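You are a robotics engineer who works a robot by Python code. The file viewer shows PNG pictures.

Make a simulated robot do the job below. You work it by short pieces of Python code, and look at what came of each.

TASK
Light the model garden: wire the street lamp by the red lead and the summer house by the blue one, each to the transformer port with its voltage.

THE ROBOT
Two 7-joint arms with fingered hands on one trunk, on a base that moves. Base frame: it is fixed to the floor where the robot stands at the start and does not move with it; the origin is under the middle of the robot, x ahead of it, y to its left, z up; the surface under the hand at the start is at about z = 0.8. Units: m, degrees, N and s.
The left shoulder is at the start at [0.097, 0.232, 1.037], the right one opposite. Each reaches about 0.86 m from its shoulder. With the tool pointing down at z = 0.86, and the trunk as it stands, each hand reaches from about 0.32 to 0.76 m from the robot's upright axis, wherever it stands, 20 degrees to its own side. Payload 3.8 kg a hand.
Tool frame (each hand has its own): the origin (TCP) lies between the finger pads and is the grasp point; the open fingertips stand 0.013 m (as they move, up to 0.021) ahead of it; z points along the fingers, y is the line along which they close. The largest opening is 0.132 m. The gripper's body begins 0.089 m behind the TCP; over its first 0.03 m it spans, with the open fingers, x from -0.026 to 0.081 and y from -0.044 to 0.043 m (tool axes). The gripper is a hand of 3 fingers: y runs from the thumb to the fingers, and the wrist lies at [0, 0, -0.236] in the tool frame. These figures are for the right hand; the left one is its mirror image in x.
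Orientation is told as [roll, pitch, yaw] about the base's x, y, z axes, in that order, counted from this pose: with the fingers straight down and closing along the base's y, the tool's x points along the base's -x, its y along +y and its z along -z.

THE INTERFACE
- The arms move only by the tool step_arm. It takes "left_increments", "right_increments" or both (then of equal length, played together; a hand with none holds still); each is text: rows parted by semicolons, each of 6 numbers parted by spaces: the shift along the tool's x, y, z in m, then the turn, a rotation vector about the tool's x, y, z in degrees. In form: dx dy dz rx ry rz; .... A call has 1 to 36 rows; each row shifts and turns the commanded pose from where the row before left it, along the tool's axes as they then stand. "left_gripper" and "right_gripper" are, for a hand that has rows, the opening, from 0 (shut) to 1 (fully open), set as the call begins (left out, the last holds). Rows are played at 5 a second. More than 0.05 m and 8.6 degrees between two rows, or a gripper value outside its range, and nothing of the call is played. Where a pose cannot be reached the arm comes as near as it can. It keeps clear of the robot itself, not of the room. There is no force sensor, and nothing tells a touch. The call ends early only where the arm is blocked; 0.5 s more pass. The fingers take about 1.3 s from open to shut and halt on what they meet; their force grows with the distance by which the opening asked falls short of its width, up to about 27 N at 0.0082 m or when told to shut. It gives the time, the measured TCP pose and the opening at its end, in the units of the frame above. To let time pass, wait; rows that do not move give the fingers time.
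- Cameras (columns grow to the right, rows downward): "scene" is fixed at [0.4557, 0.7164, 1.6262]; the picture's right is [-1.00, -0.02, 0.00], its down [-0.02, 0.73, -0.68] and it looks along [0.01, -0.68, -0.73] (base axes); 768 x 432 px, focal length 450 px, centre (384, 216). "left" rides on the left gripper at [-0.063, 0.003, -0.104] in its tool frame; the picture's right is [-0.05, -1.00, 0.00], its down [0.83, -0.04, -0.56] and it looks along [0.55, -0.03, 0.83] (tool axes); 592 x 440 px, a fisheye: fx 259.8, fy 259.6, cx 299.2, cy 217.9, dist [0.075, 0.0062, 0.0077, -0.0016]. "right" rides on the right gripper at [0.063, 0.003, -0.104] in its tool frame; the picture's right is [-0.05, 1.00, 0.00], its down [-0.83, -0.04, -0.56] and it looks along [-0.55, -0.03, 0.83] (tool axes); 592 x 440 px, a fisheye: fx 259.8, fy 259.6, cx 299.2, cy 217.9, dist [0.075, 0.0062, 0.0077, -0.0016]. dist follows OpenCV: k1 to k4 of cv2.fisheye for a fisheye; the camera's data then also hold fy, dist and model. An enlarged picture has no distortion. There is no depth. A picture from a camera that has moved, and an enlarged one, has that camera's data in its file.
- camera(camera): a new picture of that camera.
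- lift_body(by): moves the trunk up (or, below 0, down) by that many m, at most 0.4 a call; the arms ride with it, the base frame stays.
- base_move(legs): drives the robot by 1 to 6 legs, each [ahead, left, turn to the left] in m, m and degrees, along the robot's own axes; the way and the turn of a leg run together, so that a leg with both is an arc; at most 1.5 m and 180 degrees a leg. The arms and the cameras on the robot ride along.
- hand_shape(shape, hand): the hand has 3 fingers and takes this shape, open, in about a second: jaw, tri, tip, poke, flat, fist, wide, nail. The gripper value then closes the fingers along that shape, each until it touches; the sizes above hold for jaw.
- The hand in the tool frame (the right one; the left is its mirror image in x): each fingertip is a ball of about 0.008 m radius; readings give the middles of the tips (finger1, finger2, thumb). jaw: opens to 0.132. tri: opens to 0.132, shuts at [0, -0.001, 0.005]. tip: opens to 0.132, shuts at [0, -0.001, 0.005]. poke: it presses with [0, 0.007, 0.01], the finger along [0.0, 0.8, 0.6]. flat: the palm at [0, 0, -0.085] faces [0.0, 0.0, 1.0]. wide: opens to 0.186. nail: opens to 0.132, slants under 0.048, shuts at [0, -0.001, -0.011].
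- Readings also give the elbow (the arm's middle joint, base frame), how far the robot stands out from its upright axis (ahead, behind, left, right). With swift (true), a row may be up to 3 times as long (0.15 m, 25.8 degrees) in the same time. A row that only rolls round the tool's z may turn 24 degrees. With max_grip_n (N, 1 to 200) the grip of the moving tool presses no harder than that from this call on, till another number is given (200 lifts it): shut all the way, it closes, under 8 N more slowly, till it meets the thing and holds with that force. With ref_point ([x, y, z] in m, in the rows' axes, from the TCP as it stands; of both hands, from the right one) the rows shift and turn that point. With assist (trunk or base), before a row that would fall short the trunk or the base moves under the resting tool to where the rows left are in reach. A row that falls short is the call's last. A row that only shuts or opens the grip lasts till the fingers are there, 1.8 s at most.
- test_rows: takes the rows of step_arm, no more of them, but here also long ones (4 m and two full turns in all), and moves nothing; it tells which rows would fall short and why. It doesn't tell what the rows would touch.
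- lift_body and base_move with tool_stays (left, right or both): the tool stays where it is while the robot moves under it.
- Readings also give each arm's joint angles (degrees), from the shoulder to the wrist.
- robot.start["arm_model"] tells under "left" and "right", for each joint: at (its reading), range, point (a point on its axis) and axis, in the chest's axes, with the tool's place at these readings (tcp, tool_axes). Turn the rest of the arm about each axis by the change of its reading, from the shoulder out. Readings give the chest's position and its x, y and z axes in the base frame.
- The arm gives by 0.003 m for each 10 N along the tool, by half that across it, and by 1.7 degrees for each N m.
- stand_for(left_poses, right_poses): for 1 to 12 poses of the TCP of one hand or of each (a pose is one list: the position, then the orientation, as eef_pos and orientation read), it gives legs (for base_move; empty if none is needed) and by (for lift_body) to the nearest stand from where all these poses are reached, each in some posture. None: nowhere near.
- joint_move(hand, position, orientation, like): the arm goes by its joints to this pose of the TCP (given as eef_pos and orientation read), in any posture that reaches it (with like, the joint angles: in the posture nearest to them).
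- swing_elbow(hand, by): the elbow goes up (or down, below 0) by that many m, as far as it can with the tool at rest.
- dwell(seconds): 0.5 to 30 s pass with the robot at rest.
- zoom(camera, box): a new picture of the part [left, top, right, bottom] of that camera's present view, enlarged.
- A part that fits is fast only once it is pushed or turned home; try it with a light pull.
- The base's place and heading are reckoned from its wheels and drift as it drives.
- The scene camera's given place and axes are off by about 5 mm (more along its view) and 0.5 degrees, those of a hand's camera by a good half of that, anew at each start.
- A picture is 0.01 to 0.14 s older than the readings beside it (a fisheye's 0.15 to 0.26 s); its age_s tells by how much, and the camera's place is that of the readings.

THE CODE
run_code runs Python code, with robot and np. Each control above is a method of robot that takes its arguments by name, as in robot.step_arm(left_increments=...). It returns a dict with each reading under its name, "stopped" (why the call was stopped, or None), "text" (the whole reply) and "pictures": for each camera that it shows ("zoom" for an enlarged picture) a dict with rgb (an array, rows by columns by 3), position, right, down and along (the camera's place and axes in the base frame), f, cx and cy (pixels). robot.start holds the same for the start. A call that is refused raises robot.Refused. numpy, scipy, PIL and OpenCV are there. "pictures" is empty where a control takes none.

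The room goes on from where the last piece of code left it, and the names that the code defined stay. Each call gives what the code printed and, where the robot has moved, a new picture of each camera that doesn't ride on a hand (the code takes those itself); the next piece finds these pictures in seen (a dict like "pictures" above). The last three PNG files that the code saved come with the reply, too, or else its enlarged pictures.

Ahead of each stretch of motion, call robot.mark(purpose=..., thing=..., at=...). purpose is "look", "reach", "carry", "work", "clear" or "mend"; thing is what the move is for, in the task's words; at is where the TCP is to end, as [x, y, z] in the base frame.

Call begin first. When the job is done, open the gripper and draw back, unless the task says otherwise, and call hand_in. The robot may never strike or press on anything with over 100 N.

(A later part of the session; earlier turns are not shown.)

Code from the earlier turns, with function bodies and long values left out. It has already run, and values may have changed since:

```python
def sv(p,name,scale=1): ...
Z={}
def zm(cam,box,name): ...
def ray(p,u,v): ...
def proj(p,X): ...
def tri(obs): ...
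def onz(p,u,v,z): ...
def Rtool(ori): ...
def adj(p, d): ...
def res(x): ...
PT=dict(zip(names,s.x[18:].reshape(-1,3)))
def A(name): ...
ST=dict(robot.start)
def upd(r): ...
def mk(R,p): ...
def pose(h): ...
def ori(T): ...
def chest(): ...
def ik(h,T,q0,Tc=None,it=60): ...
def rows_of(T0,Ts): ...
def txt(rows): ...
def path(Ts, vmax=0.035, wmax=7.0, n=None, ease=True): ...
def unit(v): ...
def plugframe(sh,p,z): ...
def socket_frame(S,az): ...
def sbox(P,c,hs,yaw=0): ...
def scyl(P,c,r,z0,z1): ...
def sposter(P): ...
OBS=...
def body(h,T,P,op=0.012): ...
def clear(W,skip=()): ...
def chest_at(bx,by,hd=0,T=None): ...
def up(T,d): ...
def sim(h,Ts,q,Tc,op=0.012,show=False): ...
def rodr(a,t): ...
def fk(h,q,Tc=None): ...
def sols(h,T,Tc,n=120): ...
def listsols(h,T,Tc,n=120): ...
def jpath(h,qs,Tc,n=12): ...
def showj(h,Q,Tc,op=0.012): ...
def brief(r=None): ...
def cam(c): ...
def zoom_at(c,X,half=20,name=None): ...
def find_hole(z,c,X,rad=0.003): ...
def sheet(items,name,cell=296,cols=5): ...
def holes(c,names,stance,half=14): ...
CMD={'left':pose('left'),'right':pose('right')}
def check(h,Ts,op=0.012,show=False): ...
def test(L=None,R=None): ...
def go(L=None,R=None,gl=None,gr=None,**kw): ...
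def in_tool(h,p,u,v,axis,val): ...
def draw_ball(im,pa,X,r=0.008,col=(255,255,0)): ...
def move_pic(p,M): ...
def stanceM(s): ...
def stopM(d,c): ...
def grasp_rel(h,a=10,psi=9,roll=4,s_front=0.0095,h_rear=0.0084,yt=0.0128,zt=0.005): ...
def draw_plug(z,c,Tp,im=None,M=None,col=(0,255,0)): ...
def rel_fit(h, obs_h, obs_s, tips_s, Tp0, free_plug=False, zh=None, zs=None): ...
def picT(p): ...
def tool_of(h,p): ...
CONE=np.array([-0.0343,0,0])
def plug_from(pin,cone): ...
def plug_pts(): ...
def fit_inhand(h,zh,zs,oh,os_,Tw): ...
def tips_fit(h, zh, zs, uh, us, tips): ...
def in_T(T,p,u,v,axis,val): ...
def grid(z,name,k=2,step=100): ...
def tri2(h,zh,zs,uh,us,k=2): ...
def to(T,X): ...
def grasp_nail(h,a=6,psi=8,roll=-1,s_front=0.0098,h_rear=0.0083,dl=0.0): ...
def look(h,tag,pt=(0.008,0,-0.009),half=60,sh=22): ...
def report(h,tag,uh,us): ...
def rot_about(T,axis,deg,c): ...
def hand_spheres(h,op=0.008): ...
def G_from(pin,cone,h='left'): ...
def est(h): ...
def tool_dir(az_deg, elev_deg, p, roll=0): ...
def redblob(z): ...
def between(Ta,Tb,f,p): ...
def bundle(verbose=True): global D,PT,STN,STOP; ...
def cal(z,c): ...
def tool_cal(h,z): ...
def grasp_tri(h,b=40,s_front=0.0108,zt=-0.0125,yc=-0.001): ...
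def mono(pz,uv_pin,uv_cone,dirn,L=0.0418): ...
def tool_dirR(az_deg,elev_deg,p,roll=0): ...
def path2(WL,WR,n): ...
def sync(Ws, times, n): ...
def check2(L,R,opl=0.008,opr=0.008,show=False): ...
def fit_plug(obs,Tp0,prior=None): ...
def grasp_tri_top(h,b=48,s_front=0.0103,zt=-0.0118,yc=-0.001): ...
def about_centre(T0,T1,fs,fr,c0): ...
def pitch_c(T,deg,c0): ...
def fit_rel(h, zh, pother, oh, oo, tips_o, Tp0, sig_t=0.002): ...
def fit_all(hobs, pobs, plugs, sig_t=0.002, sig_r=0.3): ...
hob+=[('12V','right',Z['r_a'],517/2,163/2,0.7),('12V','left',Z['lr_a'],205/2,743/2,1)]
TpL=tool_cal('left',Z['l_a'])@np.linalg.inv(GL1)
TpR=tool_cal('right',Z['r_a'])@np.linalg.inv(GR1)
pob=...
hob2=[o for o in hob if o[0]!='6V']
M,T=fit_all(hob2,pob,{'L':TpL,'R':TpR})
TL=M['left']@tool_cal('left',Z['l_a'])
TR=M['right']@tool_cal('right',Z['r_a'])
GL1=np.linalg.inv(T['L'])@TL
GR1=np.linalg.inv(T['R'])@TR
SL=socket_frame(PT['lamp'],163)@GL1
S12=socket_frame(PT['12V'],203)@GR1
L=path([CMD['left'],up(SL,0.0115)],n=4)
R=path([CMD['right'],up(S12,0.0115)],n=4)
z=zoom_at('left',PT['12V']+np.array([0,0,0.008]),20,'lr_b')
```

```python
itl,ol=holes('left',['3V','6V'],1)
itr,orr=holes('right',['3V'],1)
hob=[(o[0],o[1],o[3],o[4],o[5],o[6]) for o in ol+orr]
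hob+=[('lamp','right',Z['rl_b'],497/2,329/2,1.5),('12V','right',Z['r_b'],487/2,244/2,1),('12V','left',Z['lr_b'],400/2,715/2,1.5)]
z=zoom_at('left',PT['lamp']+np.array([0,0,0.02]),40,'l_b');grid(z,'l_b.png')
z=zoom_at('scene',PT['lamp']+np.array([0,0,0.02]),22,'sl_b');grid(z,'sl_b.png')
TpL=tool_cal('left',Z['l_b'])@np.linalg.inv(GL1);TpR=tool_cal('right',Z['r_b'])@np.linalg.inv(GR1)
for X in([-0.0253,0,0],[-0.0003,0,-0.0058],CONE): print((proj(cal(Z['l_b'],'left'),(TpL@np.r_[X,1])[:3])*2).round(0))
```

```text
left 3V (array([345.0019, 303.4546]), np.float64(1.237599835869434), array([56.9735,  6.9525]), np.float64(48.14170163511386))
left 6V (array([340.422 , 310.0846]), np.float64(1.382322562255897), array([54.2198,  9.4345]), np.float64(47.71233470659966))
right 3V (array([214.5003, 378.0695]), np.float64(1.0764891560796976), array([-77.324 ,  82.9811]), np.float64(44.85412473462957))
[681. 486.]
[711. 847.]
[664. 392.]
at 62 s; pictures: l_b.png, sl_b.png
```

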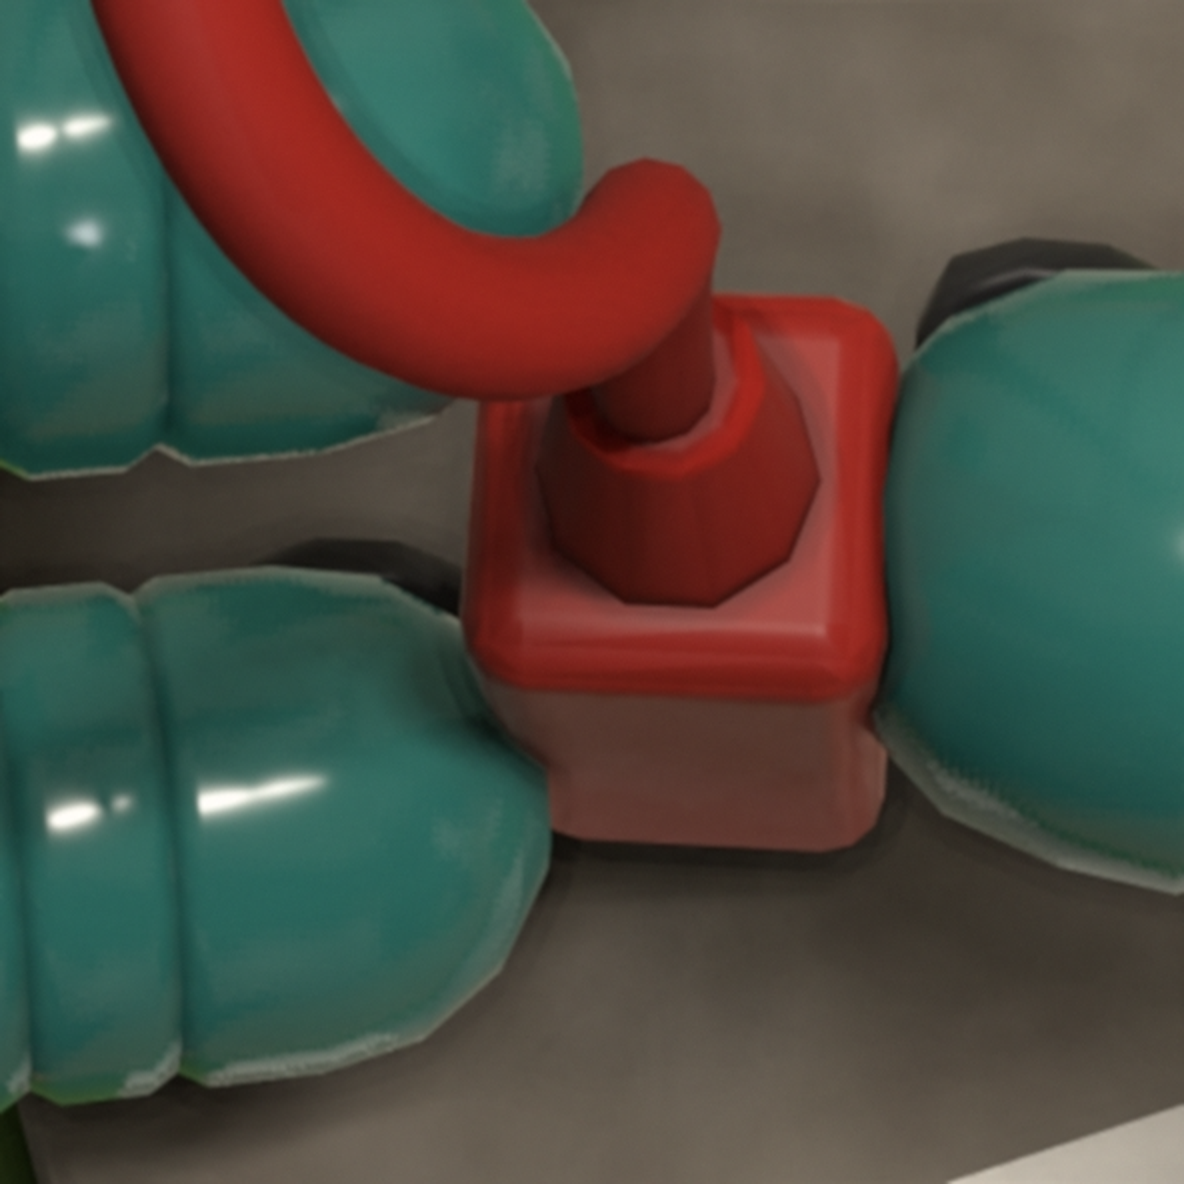

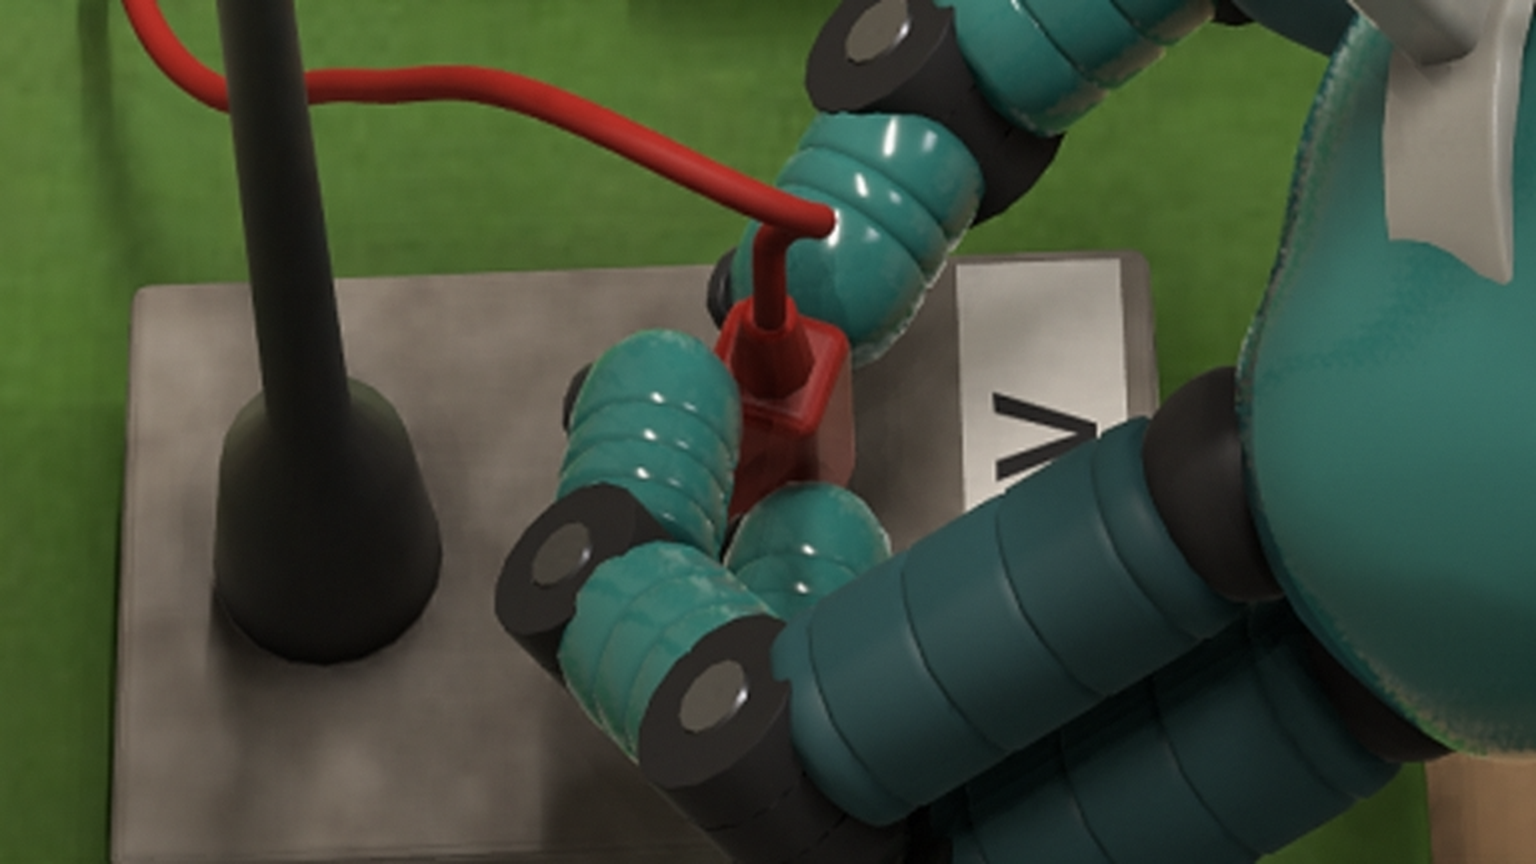

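```python
hob=[o for o in hob if not(o[1]=='right' and o[0]=='3V')]
pob=[('L','left',Z['l_b'],[-0.0253,0,0],681,490,3),('L','left',Z['l_b'],[-0.0003,0,-0.0058],714,847,3),('L','left',Z['l_b'],CONE,665,386,4),
('L','right',Z['rl_b'],[0.0095,0,0],534,380,3),('L','right',Z['rl_b'],[0.001,0,0],582,563,4),
('L','scene',Z['sl_b'],CONE,769,318,2),('L','scene',Z['sl_b'],[-0.0253,0,0],772,367,3),
('R','right',Z['r_b'],[0.007,0,0],509,385,2),('R','right',Z['r_b'],[-0.0003,0,-0.0058],530,581,2),('R','right',Z['r_b'],[-0.012,-0.0059,-0.0052],320,1060,6),
('R','left',Z['lr_b'],[0.0095,0,0],450,712,3),('R','left',Z['lr_b'],[-0.0004,0.0055,0.0055],572,577,4)]
M,T=fit_all(hob,pob,{'L':TpL,'R':TpR})
for k,n in(('L','lamp'),('R','12V')):
    tip=(T[k]@[0.0095,0,0,1])[:3]
    print(k,'tip-hole mm',((tip-PT[n])*1000).round(1),'axis',T[k][:3,0].round(3),'z',T[k][:3,2].round(3))
TL=M['left']@tool_cal('left',Z['l_b']);TR=M['right']@tool_cal('right',Z['r_b'])
print((TL[:3,3]-CMD['left'][:3,3])*1000,(TR[:3,3]-CMD['right'][:3,3])*1000)
print(((TL@np.linalg.inv(GL1)@[0.0095,0,0,1])[:3]-PT['lamp'])*1000,((TR@np.linalg.inv(GR1)@[0.0095,0,0,1])[:3]-PT['12V'])*1000)
```

```text
res [ 0.   1.  -0.1 -1.2 -0.3  0.5 -0.1  0.  -0.1  0.9] [ 0.1 -0.9  0.  -0.5 -0.3  0.8 -0.1 -0.2  1.  -0.5  0.1 -0.2 -0.  -0.5  1.2  2.5 -0.5 -2.1 -1.3 -1.3  3.6  0.2 -4.  -0.7]
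left [2.2 3.5 0.3] [-0.15  0.18 -0.22]
right [ 2.7  2.5 -0.5] [ 0.79 -0.38  0.07]
scene [-0.  -0.1  0.1] [-0.05  0.01 -0.01]
L tip-hole mm [-0.7  0.3  2.6] axis [ 0.001 -0.004 -1.   ] z [ 0.957 -0.289  0.002]
R tip-hole mm [-0.8  0.2  2.3] axis [-0.047  0.01  -0.999] z [ 0.925  0.378 -0.04 ]
[-0.4572  0.391  -1.1329] [ 1.8712  1.1026 -0.5026]
[-0.6191  0.408   0.9396] [1.8032 1.3036 1.4783]
at 62 s; pictures: none, as the robot has not moved
```

```python
c=CMD['left']
L=[up(c,[0.0006,-0.0003,-0.0012]),up(c,[0.0007,-0.0003,-0.0035]),up(c,[0.0007,-0.0003,-0.0065]),up(c,[0.0007,-0.0003,-0.0095]),up(c,[0.0007,-0.0003,-0.012]),up(c,[0.0007,-0.0003,-0.0135])]
robot.mark(purpose='work',thing='press the red lead plug into the street lamp socket',at=[float(x) for x in L[-1][:3,3]])
r=go(L,None)
cam('left');cam('right');cam('scene')
z=zoom_at('right',PT['lamp']+[0,0,0.008],20,'rl_c');grid(z,'rl_c.png')
z=zoom_at('left',PT['lamp']+np.array([0,0,0.01]),40,'l_c');grid(z,'l_c.png')
z=zoom_at('scene',PT['lamp']+np.array([0,0,0.02]),22,'sl_c');grid(z,'sl_c.png')
```

```text
left t 63.5 pos [0.497, 0.3226, 0.8506] err mm [-1.3 -2.2  2.8] deg [0.08 0.05 0.07] w 0.0071 tips [[-0.0122, 0.0105, -0.0111], [0.012, 0.0096, -0.0118], [-0.0003, -0.0142, -0.0115]] q [97.2, 129.1, -91.2, 126.7, -105.3, 12.4, -69.8] elbow [0.0586, 0.4138, 1.1376] chest [0.0511, -0.122, 1.0241]
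at 63 s; pictures: scene, rl_c.png, l_c.png, sl_c.png
```

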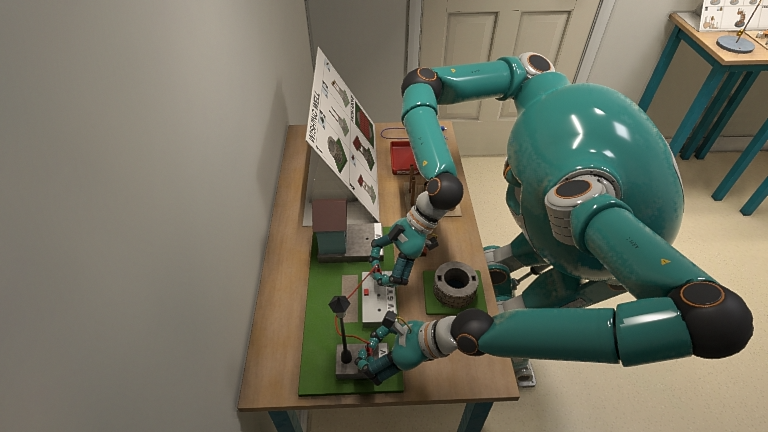

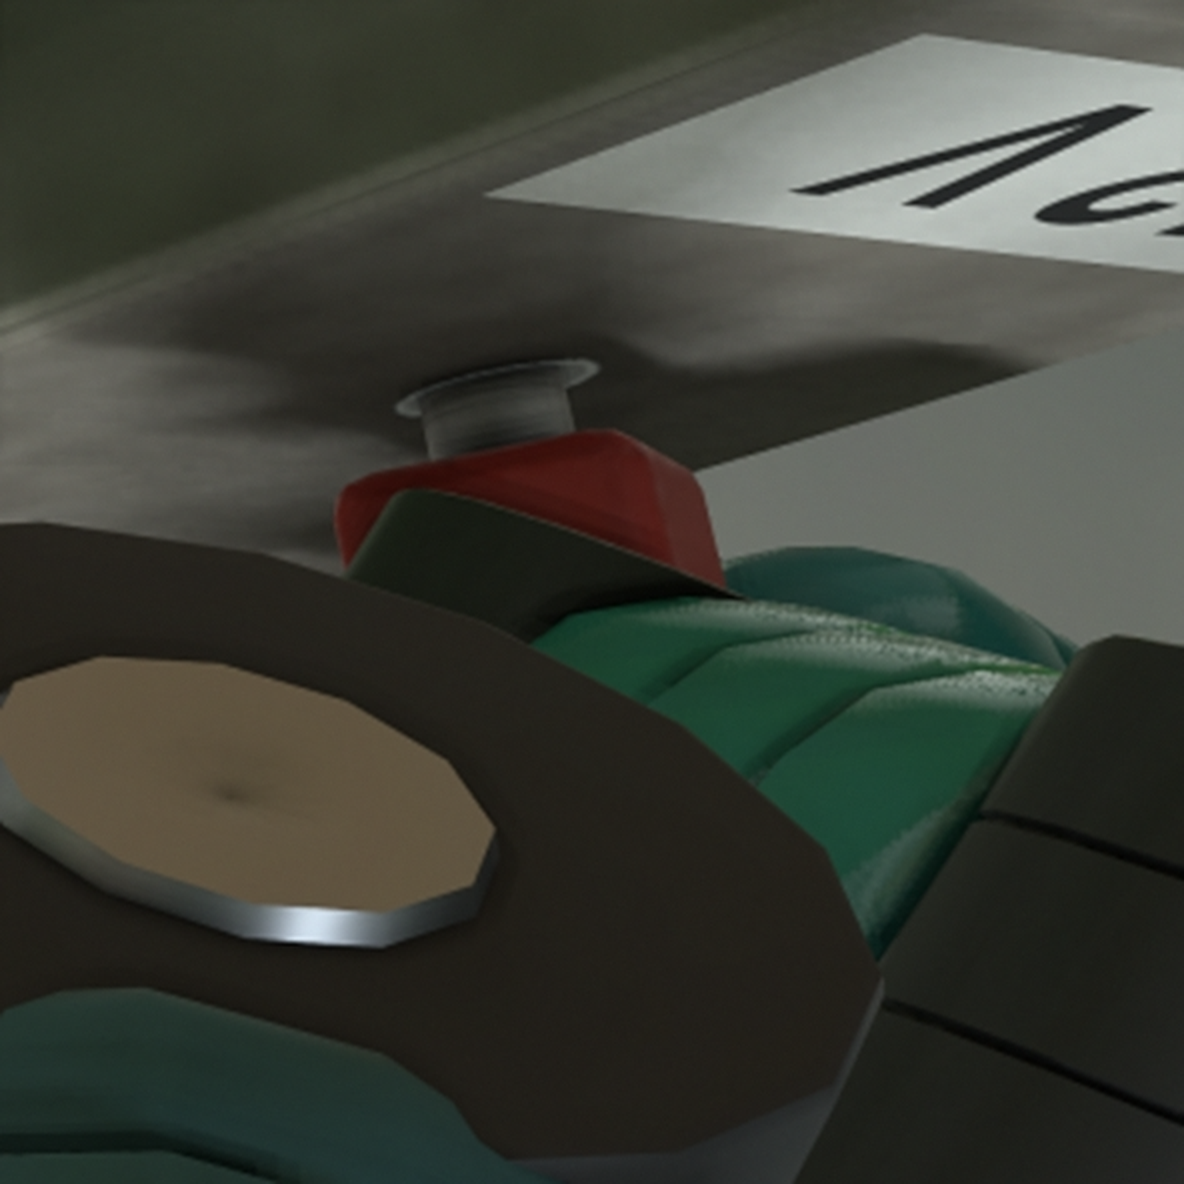

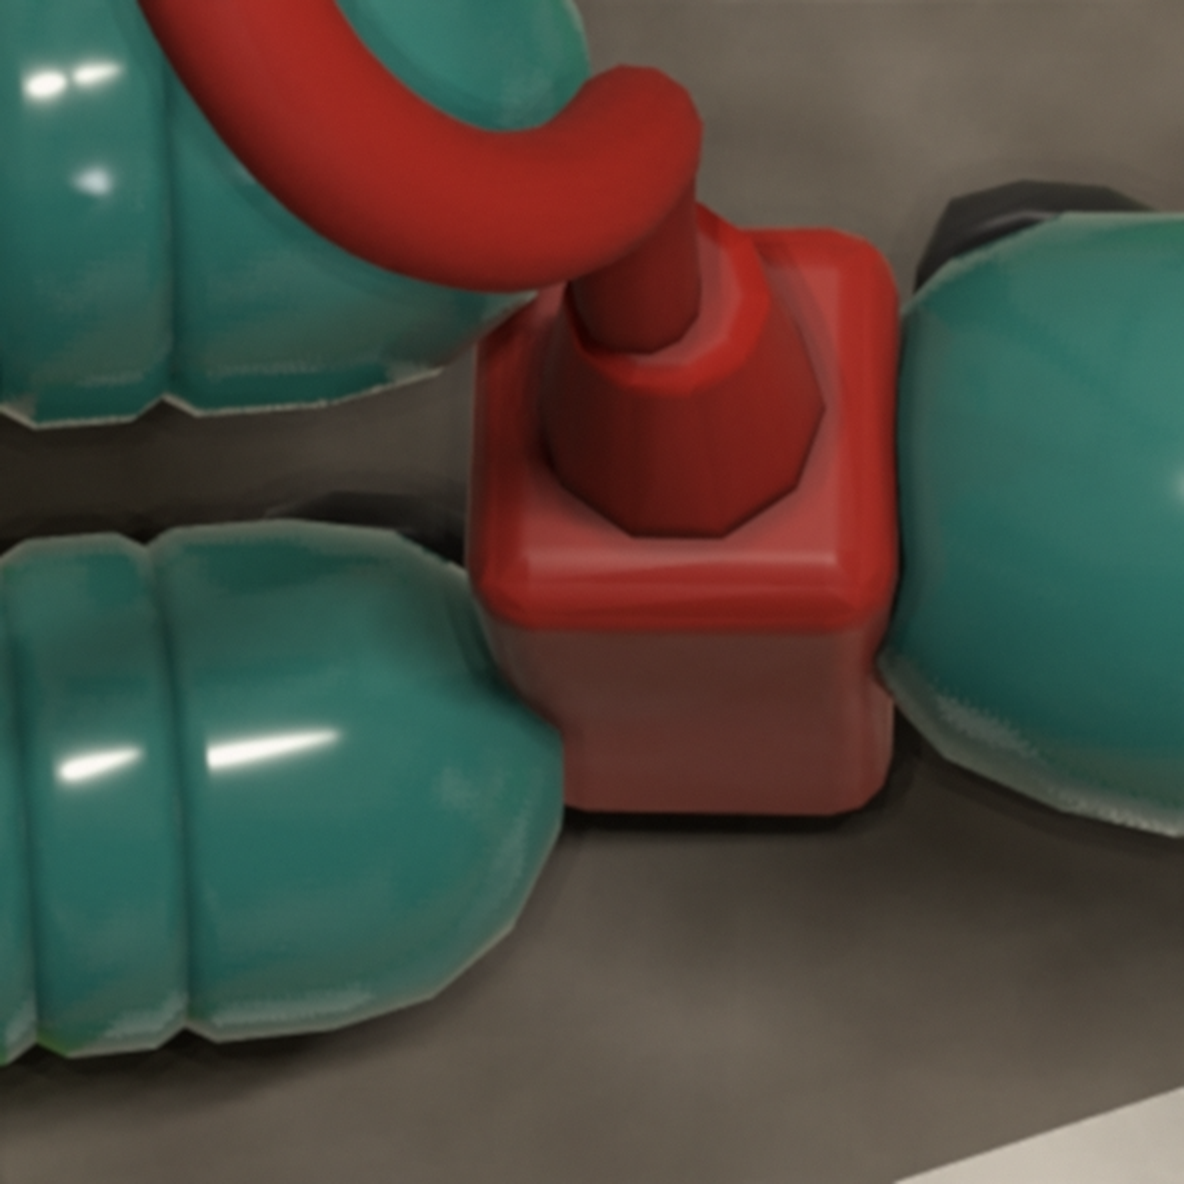

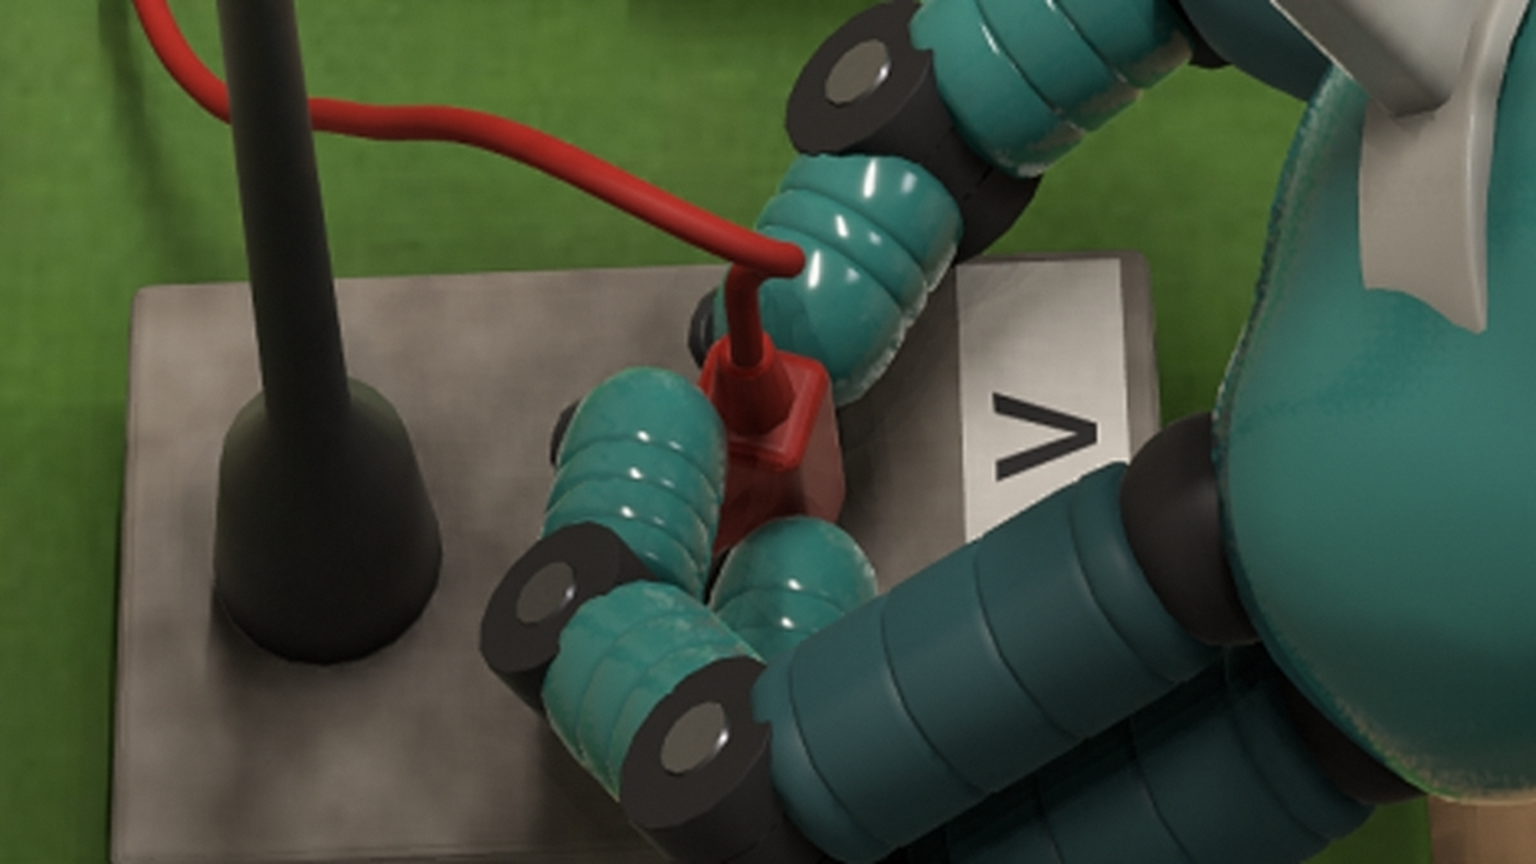

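```python
itl,ol=holes('left',['3V','6V'],1)
hob=[(o[0],o[1],o[3],o[4],o[5],o[6]) for o in ol]
hob+=[('lamp','right',Z['rl_c'],498/2,389/2,1.5)]
TpL=tool_cal('left',Z['l_c'])@np.linalg.inv(GL1)
pob=[('L','left',Z['l_c'],[-0.0253,0,0],685,425,3),('L','left',Z['l_c'],[-0.0003,0,-0.0058],725,813,3),('L','left',Z['l_c'],CONE,665,298,4),
('L','right',Z['rl_c'],[0.001,0,0],502,445,4),
('L','scene',Z['sl_c'],CONE,746,355,2),('L','scene',Z['sl_c'],[-0.0253,0,0],754,403,3)]
M,T=fit_all(hob,pob,{'L':TpL})
k,n='L','lamp'
print('shoulder-hole',((T[k][:3,3]-PT[n])*1000).round(1),'axis',T[k][:3,0].round(3),'z',T[k][:3,2].round(3))
TL=M['left']@tool_cal('left',Z['l_c']);print((TL[:3,3]-CMD['left'][:3,3])*1000);print((np.linalg.inv(T['L'])@TL).round(4));print(GL1.round(4))
z=zoom_at('right',PT['lamp']+[0,0,0.004],10,'rl_c2');grid(z,'rl_c2.png')
```

```text
left 3V (array([333.0005, 313.1244]), np.float64(1.22245141194319), array([42.9555, 21.0306]), np.float64(51.81298260007123))
left 6V (array([322.7339, 324.586 ]), np.float64(1.3131058794599957), array([36.2551, 26.2482]), np.float64(51.29678001788778))
res [ 0.1  0.7 -0.  -0.5 -0.3  0.3] [ 0.  -1.3  0.  -0.2 -0.3  1.2  0.7 -0.8  0.2 -0.3 -0.  -0.4]
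left [1.5 3.2 2.1] [-0.03 -0.08  0.01]
right [0.4 0.1 0.9] [ 0.08 -0.06 -0.03]
scene [-0.  -0.1  0.1] [-0.05  0.01 -0.01]
shoulder-hole [-0.  -0.5  3.5] axis [-0.045 -0.002 -0.999] z [ 0.956 -0.29  -0.043]
[0.3986 0.0941 4.6864]
[[ 0.7908 -0.1106  0.602  -0.0117]
 [ 0.077   0.9937  0.0814  0.0025]
 [-0.6073 -0.018   0.7943  0.0098]
 [ 0.      0.      0.      1.    ]]
[[ 0.7658 -0.0941  0.6362 -0.012 ]
 [ 0.065   0.9955  0.069   0.0021]
 [-0.6398 -0.0115  0.7684  0.0093]
 [ 0.      0.      0.      1.    ]]
at 63 s; pictures: rl_c2.png
```

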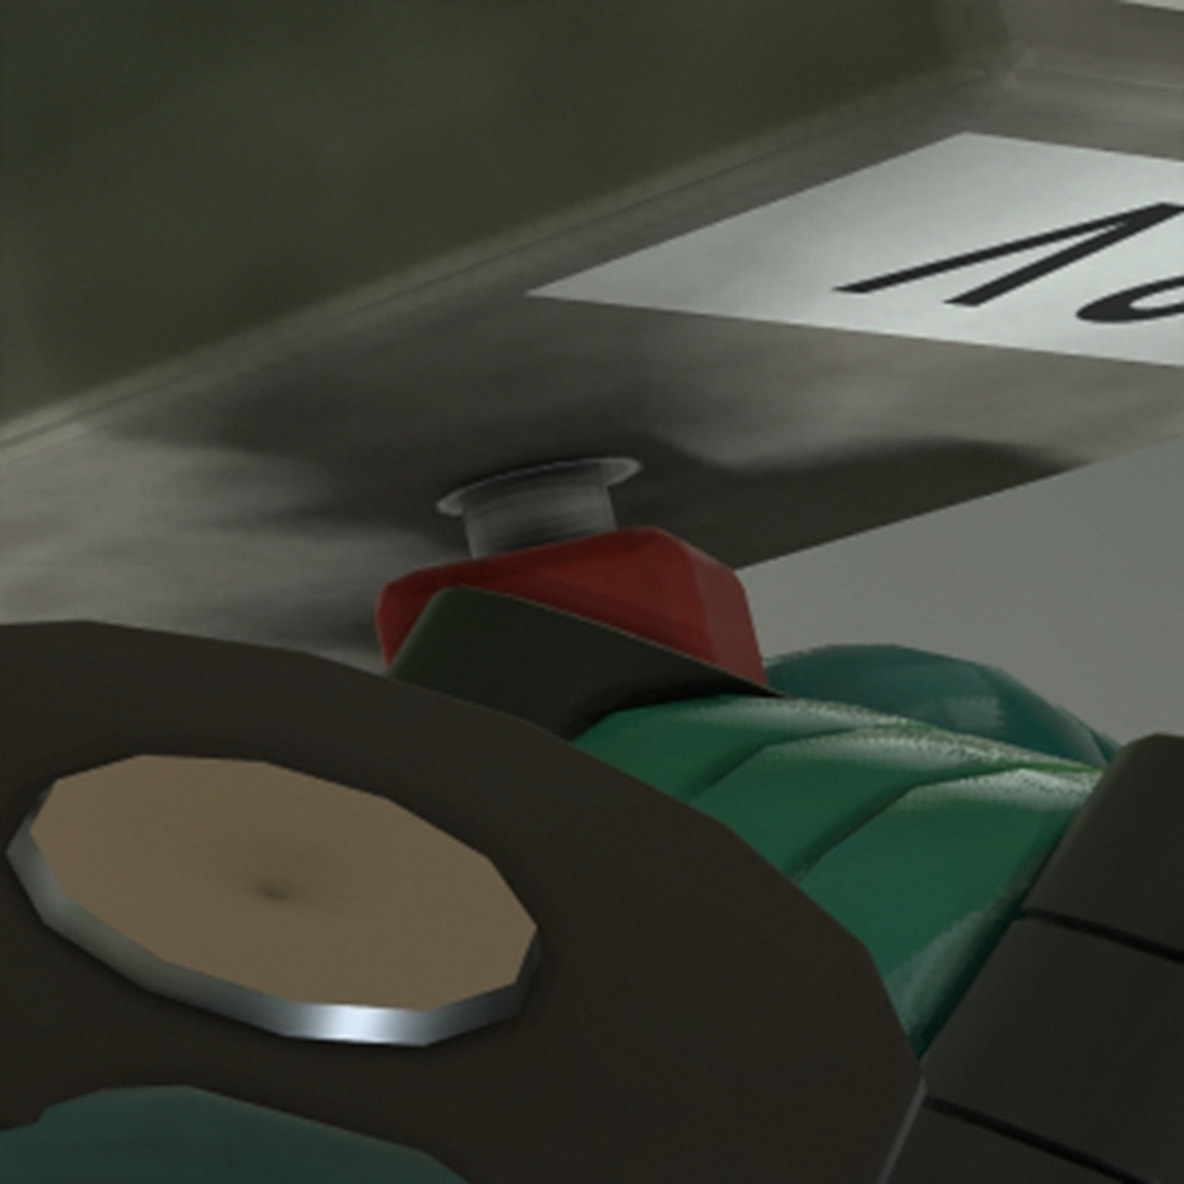

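```python
c=CMD['left']
L=[up(c,[-0.0006,0.0001,0]),up(c,[-0.0012,0.0002,-0.0005]),up(c,[-0.0014,0.0002,-0.0013]),up(c,[-0.0015,0.0002,-0.002])]
robot.mark(purpose='work',thing='press the red lead plug home in the street lamp socket',at=[float(x) for x in L[-1][:3,3]])
r=go(L,None,gl=0,max_grip_n=10)
cam('left');cam('right');cam('scene')
z=zoom_at('right',PT['lamp']+[0,0,0.008],20,'rl_d');grid(z,'rl_d.png')
z=zoom_at('left',PT['lamp']+np.array([0,0,0.01]),40,'l_d');grid(z,'l_d.png')
z=zoom_at('right',PT['12V']+np.array([0,0,0.008]),30,'r_d');grid(z,'r_d.png')
print(ST['right_eef_pos'],ST['right_joint angles'])
```

```text
left t 64.3 pos [0.4965, 0.3216, 0.8493] err mm [-0.3 -3.4  3.5] deg [ 0.16 -0.09  0.02] w 0.0067 tips [[-0.0122, 0.0105, -0.0111], [0.011, 0.0096, -0.0116], [-0.0003, -0.0142, -0.0115]] q [97.3, 129.2, -91.8, 127.0, -106.5, 12.1, -69.0] elbow [0.0562, 0.414, 1.1372] chest [0.0511, -0.1221, 1.0241]
[0.48, 0.1526, 0.8569] [135.1, 8.2, -84.8, 83.5, 61.4, -72.3, -2.6]
at 64 s; pictures: scene, rl_d.png, l_d.png, r_d.png
```

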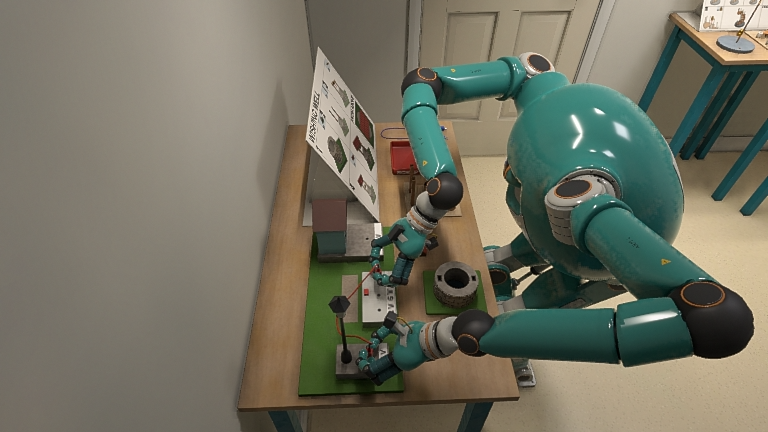

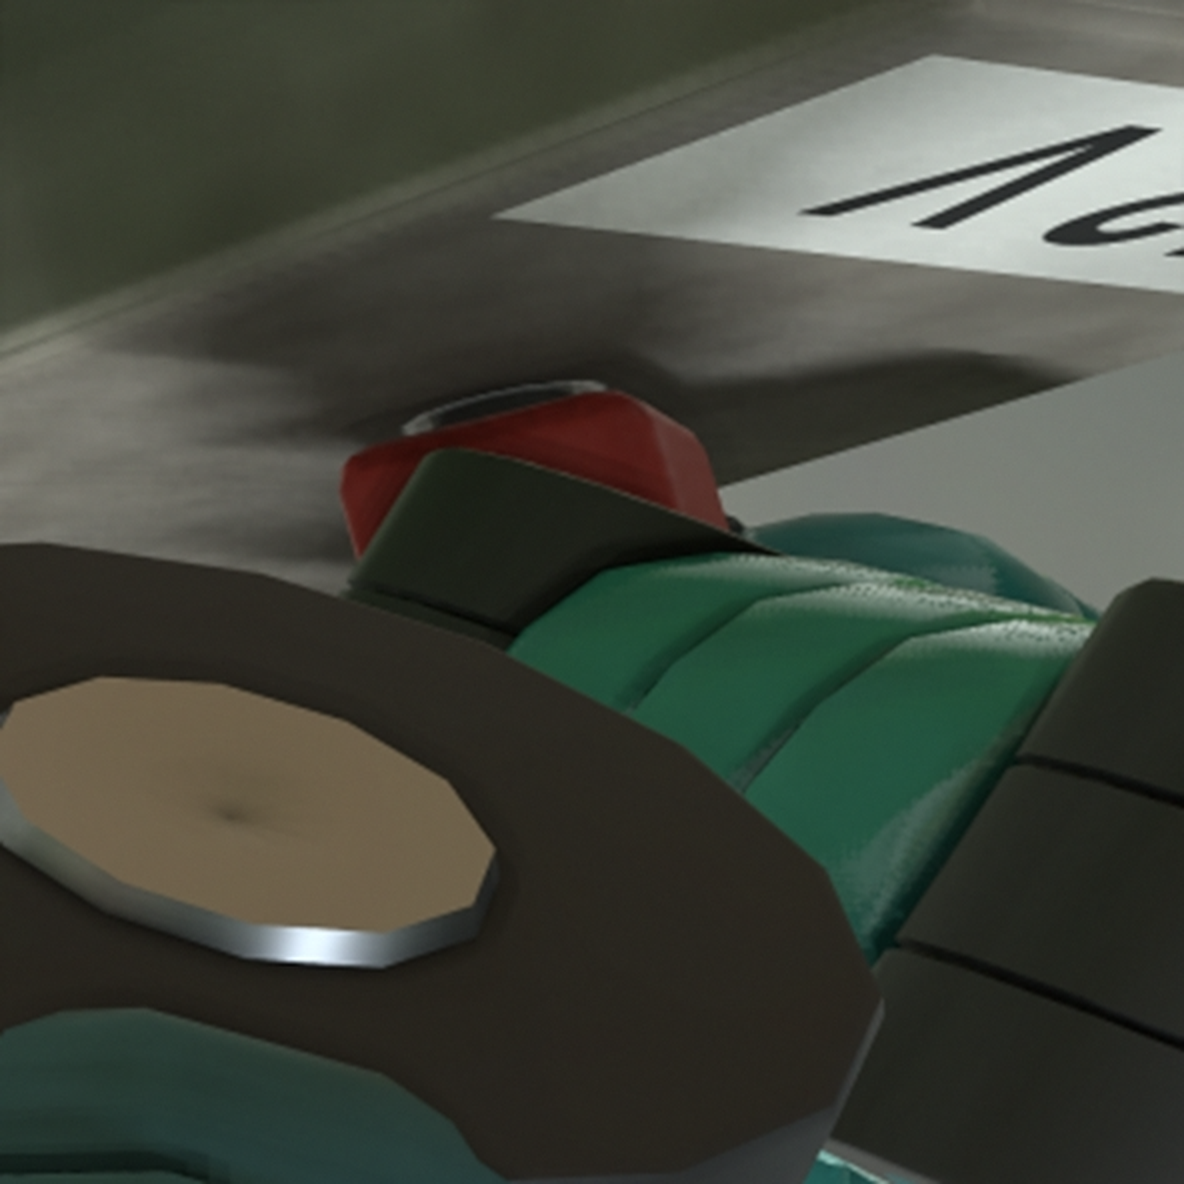

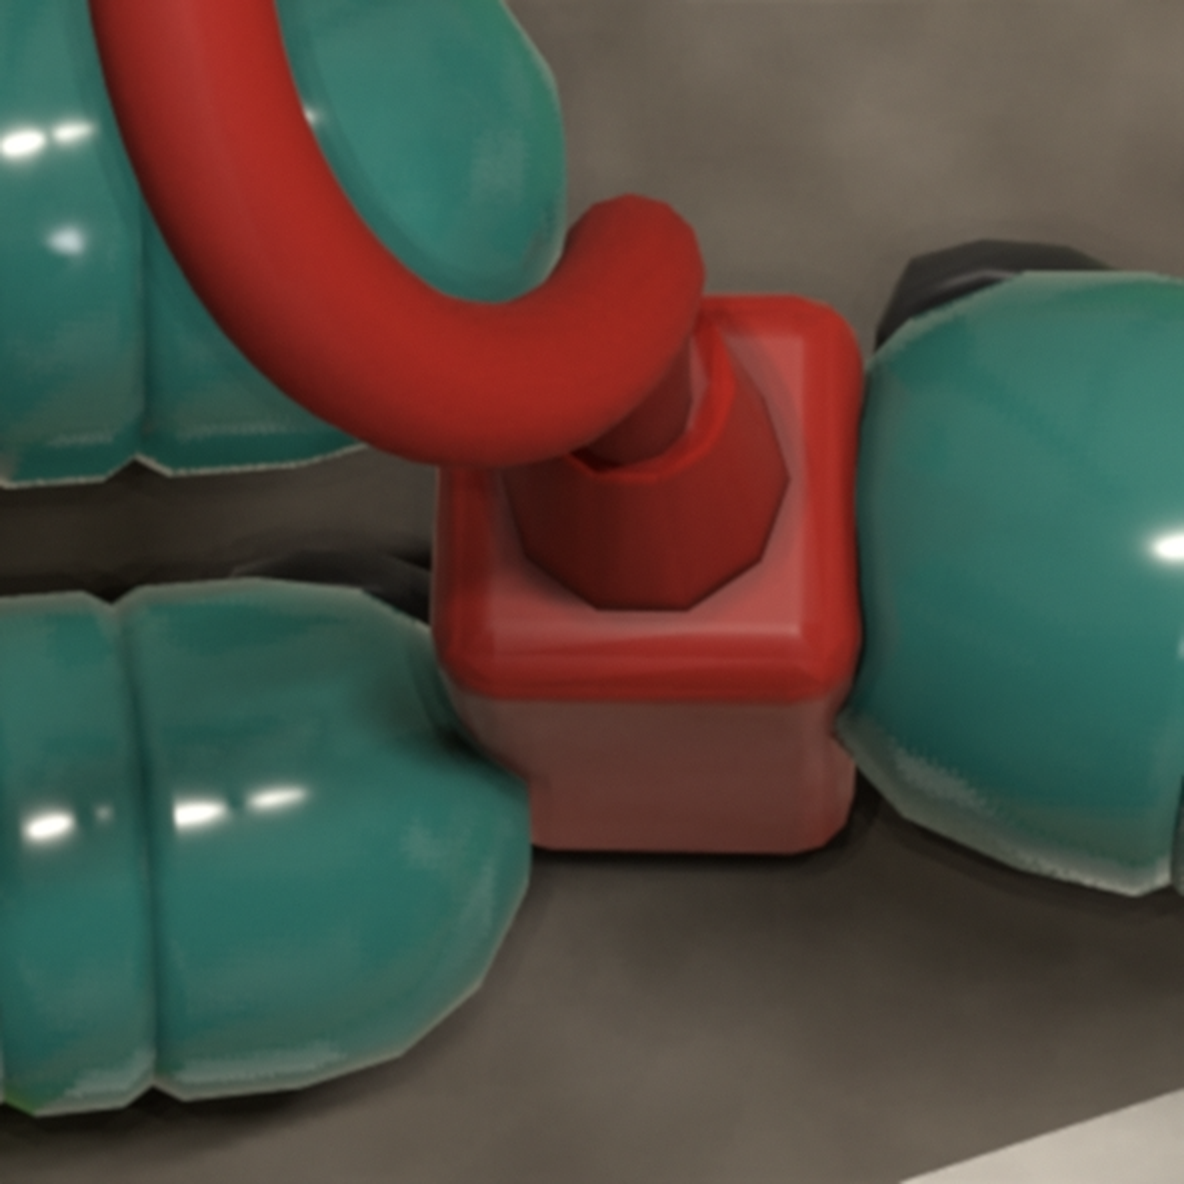

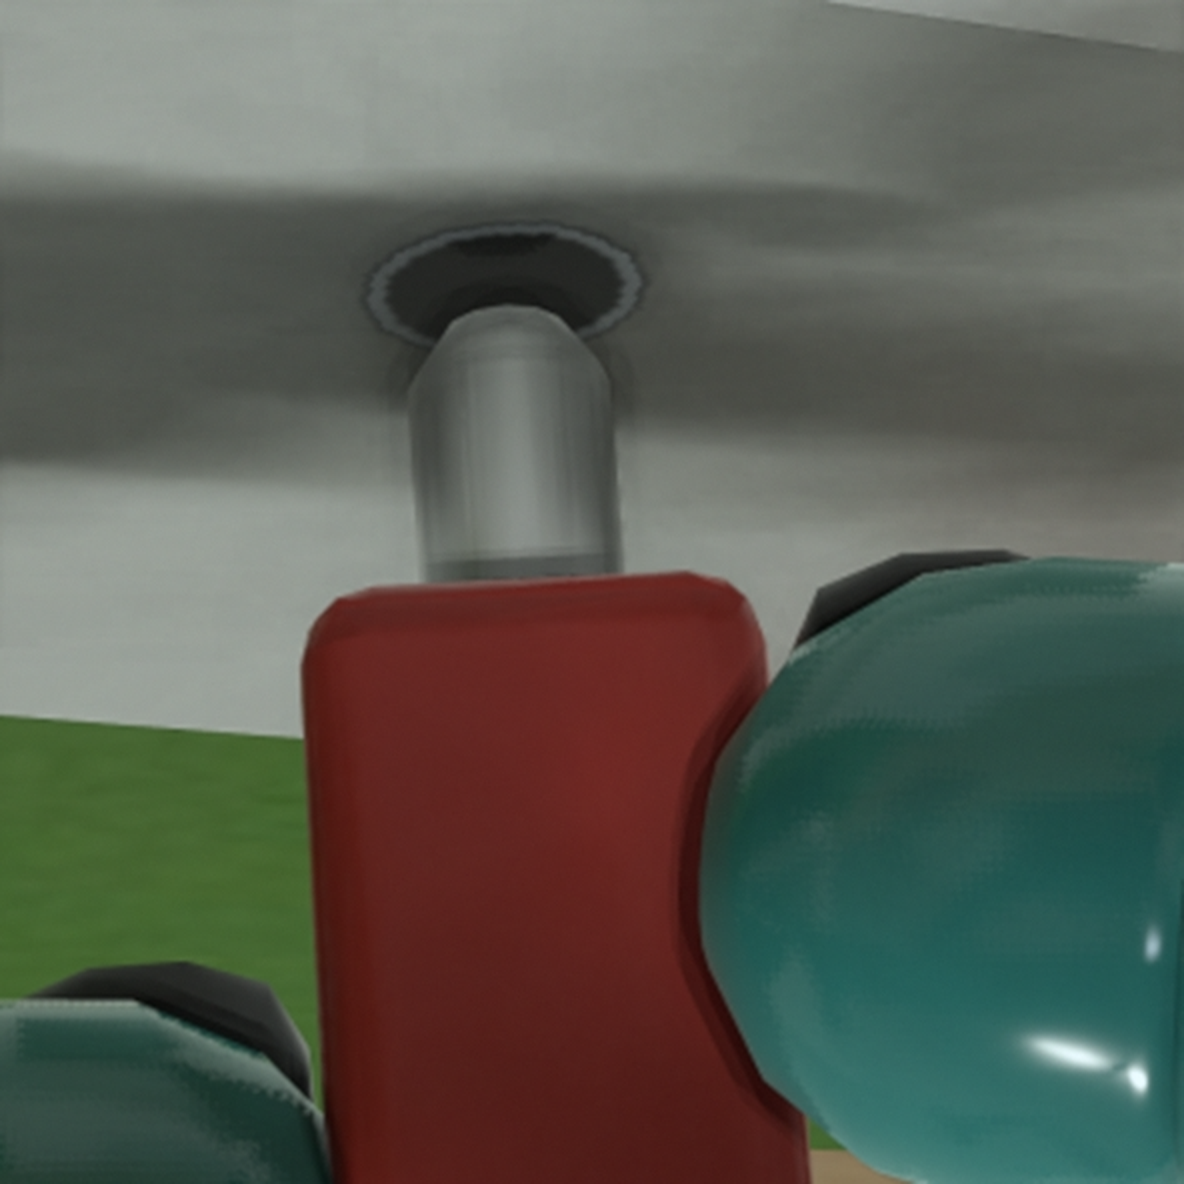

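```python
z=zoom_at('left',PT['12V']+np.array([0,0,0.008]),20,'lr_d');grid(z,'lr_d.png')
z=zoom_at('scene',PT['lamp']+np.array([0,0,0.02]),22,'sl_d');grid(z,'sl_d.png')
```

```text
at 64 s; pictures: lr_d.png, sl_d.png
```

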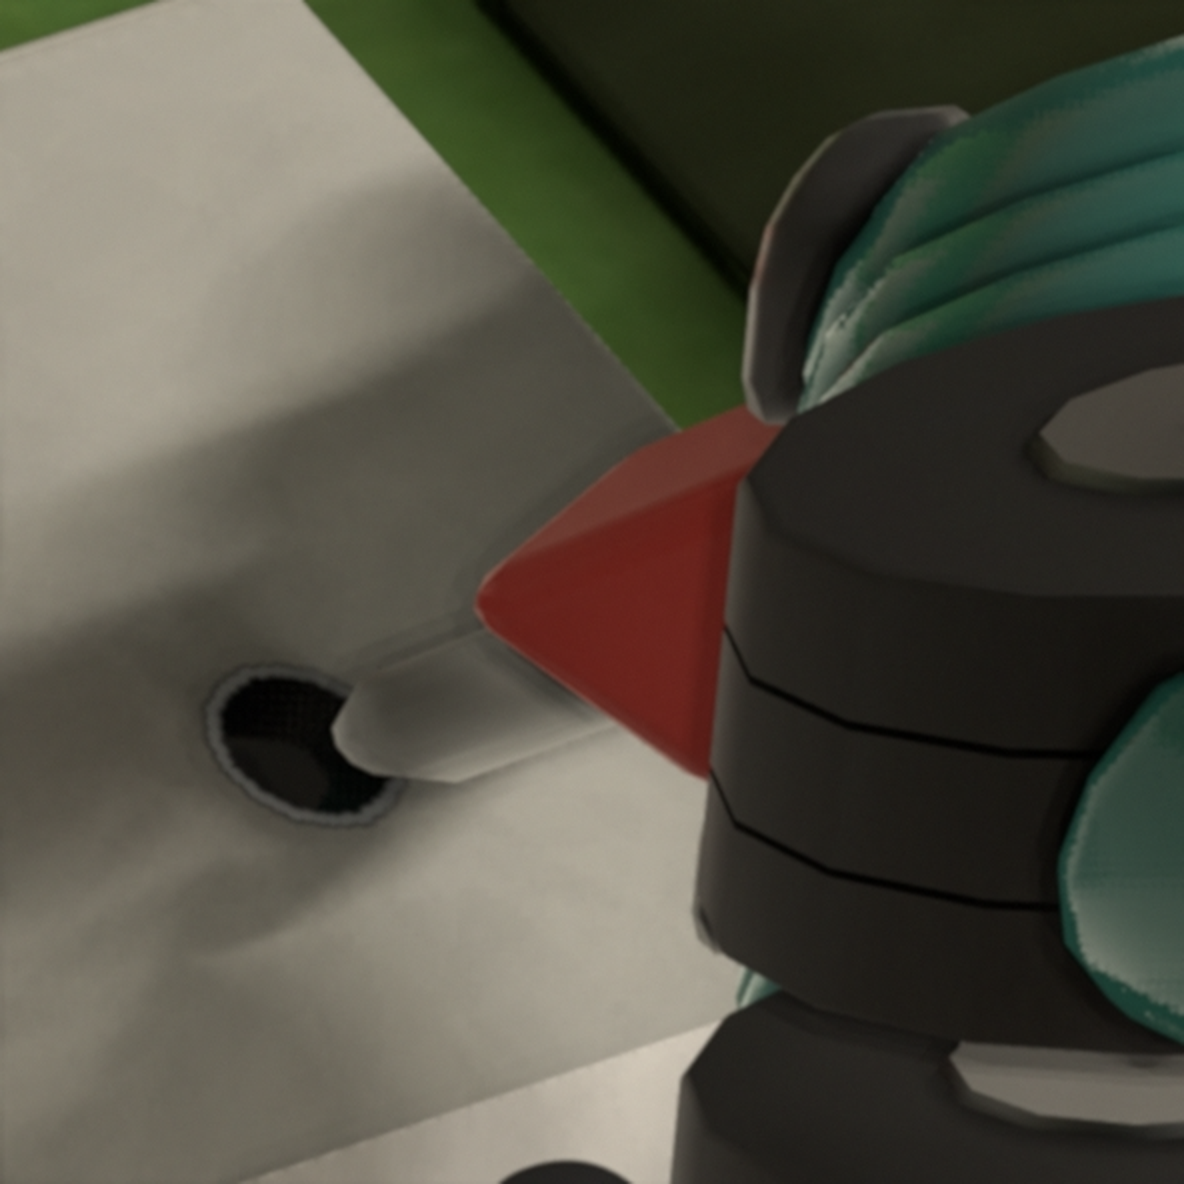

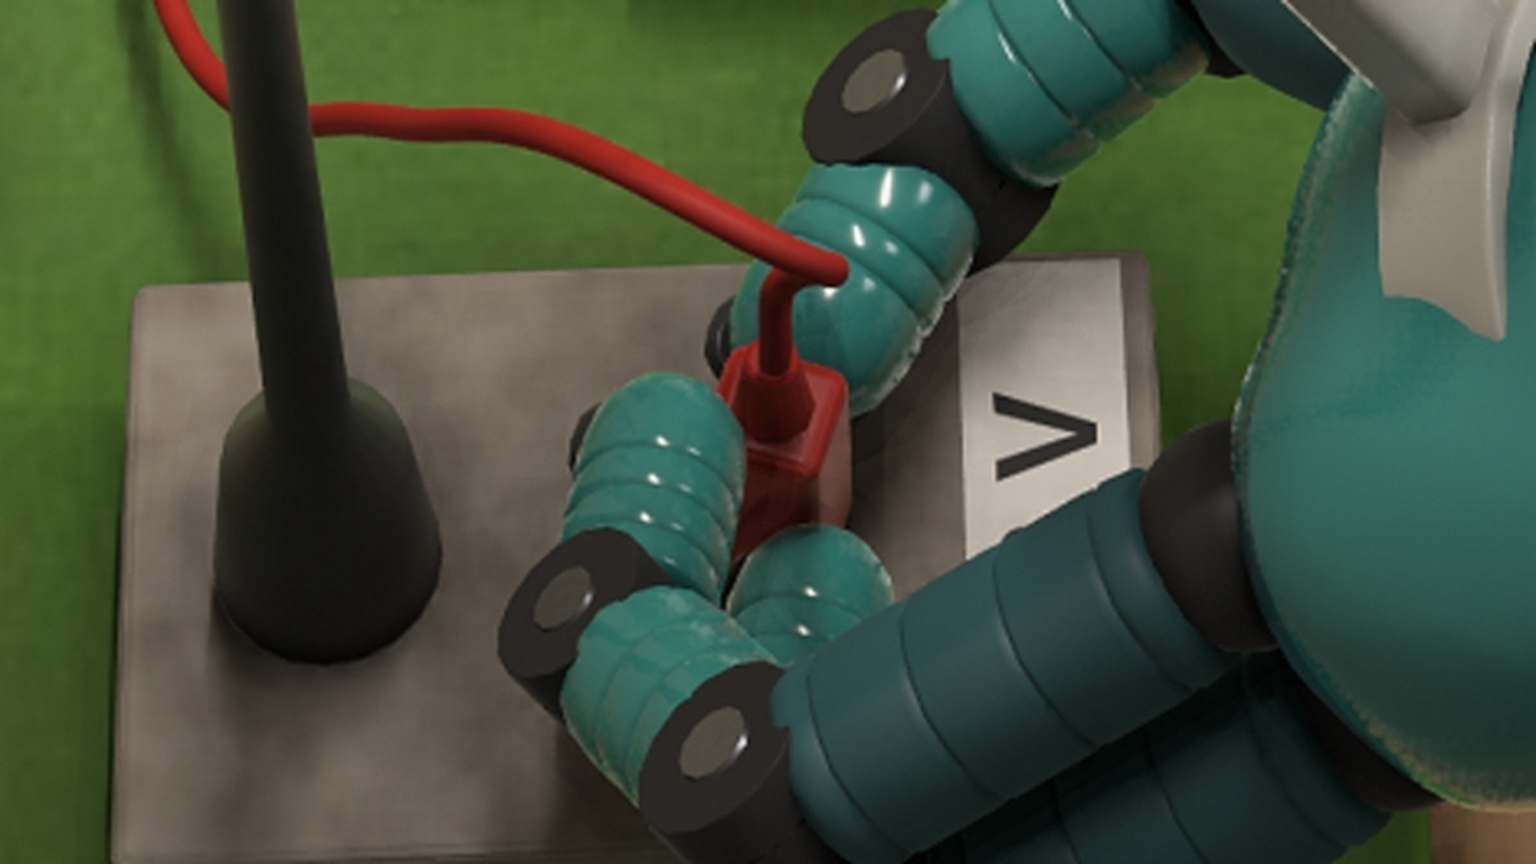

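```python
c=CMD['left'];d=CMD['right']
L=[up(c,[0,0,-0.001]),up(c,[0,0,-0.0018])]+[up(c,[0,0,-0.0022])]*6
R=[up(d,[0.0007,0,0]),up(d,[0.0008,0,-0.0015]),up(d,[0.0008,0,-0.004]),up(d,[0.0006,0,-0.007]),up(d,[0.0003,-0.0001,-0.010]),up(d,[0.0,-0.0002,-0.0125]),up(d,[-0.0002,-0.0003,-0.014]),up(d,[-0.0002,-0.0003,-0.0148])]
robot.mark(purpose='work',thing='press the red lead plugs home in the street lamp socket and the 12 V port',at=[float(x) for x in R[-1][:3,3]])
r=go(L,R,gl=0,gr=0,max_grip_n=10)
cam('left');cam('right');cam('scene')
z=zoom_at('right',PT['lamp']+[0,0,0.008],20,'rl_e');grid(z,'rl_e.png')
z=zoom_at('right',PT['12V']+np.array([0,0,0.012]),45,'r_e');grid(z,'r_e.png')
z=zoom_at('left',PT['12V']+np.array([0,0,0.008]),20,'lr_e');grid(z,'lr_e.png')
```

```text
left t 66.2 pos [0.4953, 0.3211, 0.8481] err mm [-1.5 -3.9  4.5] deg [ 0.16 -0.09  0.02] w 0.0067 tips [[-0.0122, 0.0105, -0.0111], [0.011, 0.0096, -0.0116], [-0.0003, -0.0142, -0.0115]] q [97.6, 129.1, -92.1, 126.9, -107.3, 12.0, -68.3] elbow [0.059, 0.4164, 1.1392] chest [0.0508, -0.1221, 1.0241]
right t 66.2 pos [0.4795, 0.152, 0.8455] err mm [-2.2 -2.6  2. ] deg [0.33 0.49 0.04] w 0.0075 tips [[0.0127, 0.0099, -0.012], [-0.0118, 0.0097, -0.0122], [-0.0001, -0.014, -0.0129]] q [134.0, 8.0, -85.5, 84.0, 59.9, -71.8, -1.6] elbow [0.388, -0.2121, 1.077] chest [0.0508, -0.1221, 1.0241]
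at 66 s; pictures: scene, rl_e.png, r_e.png, lr_e.png
```

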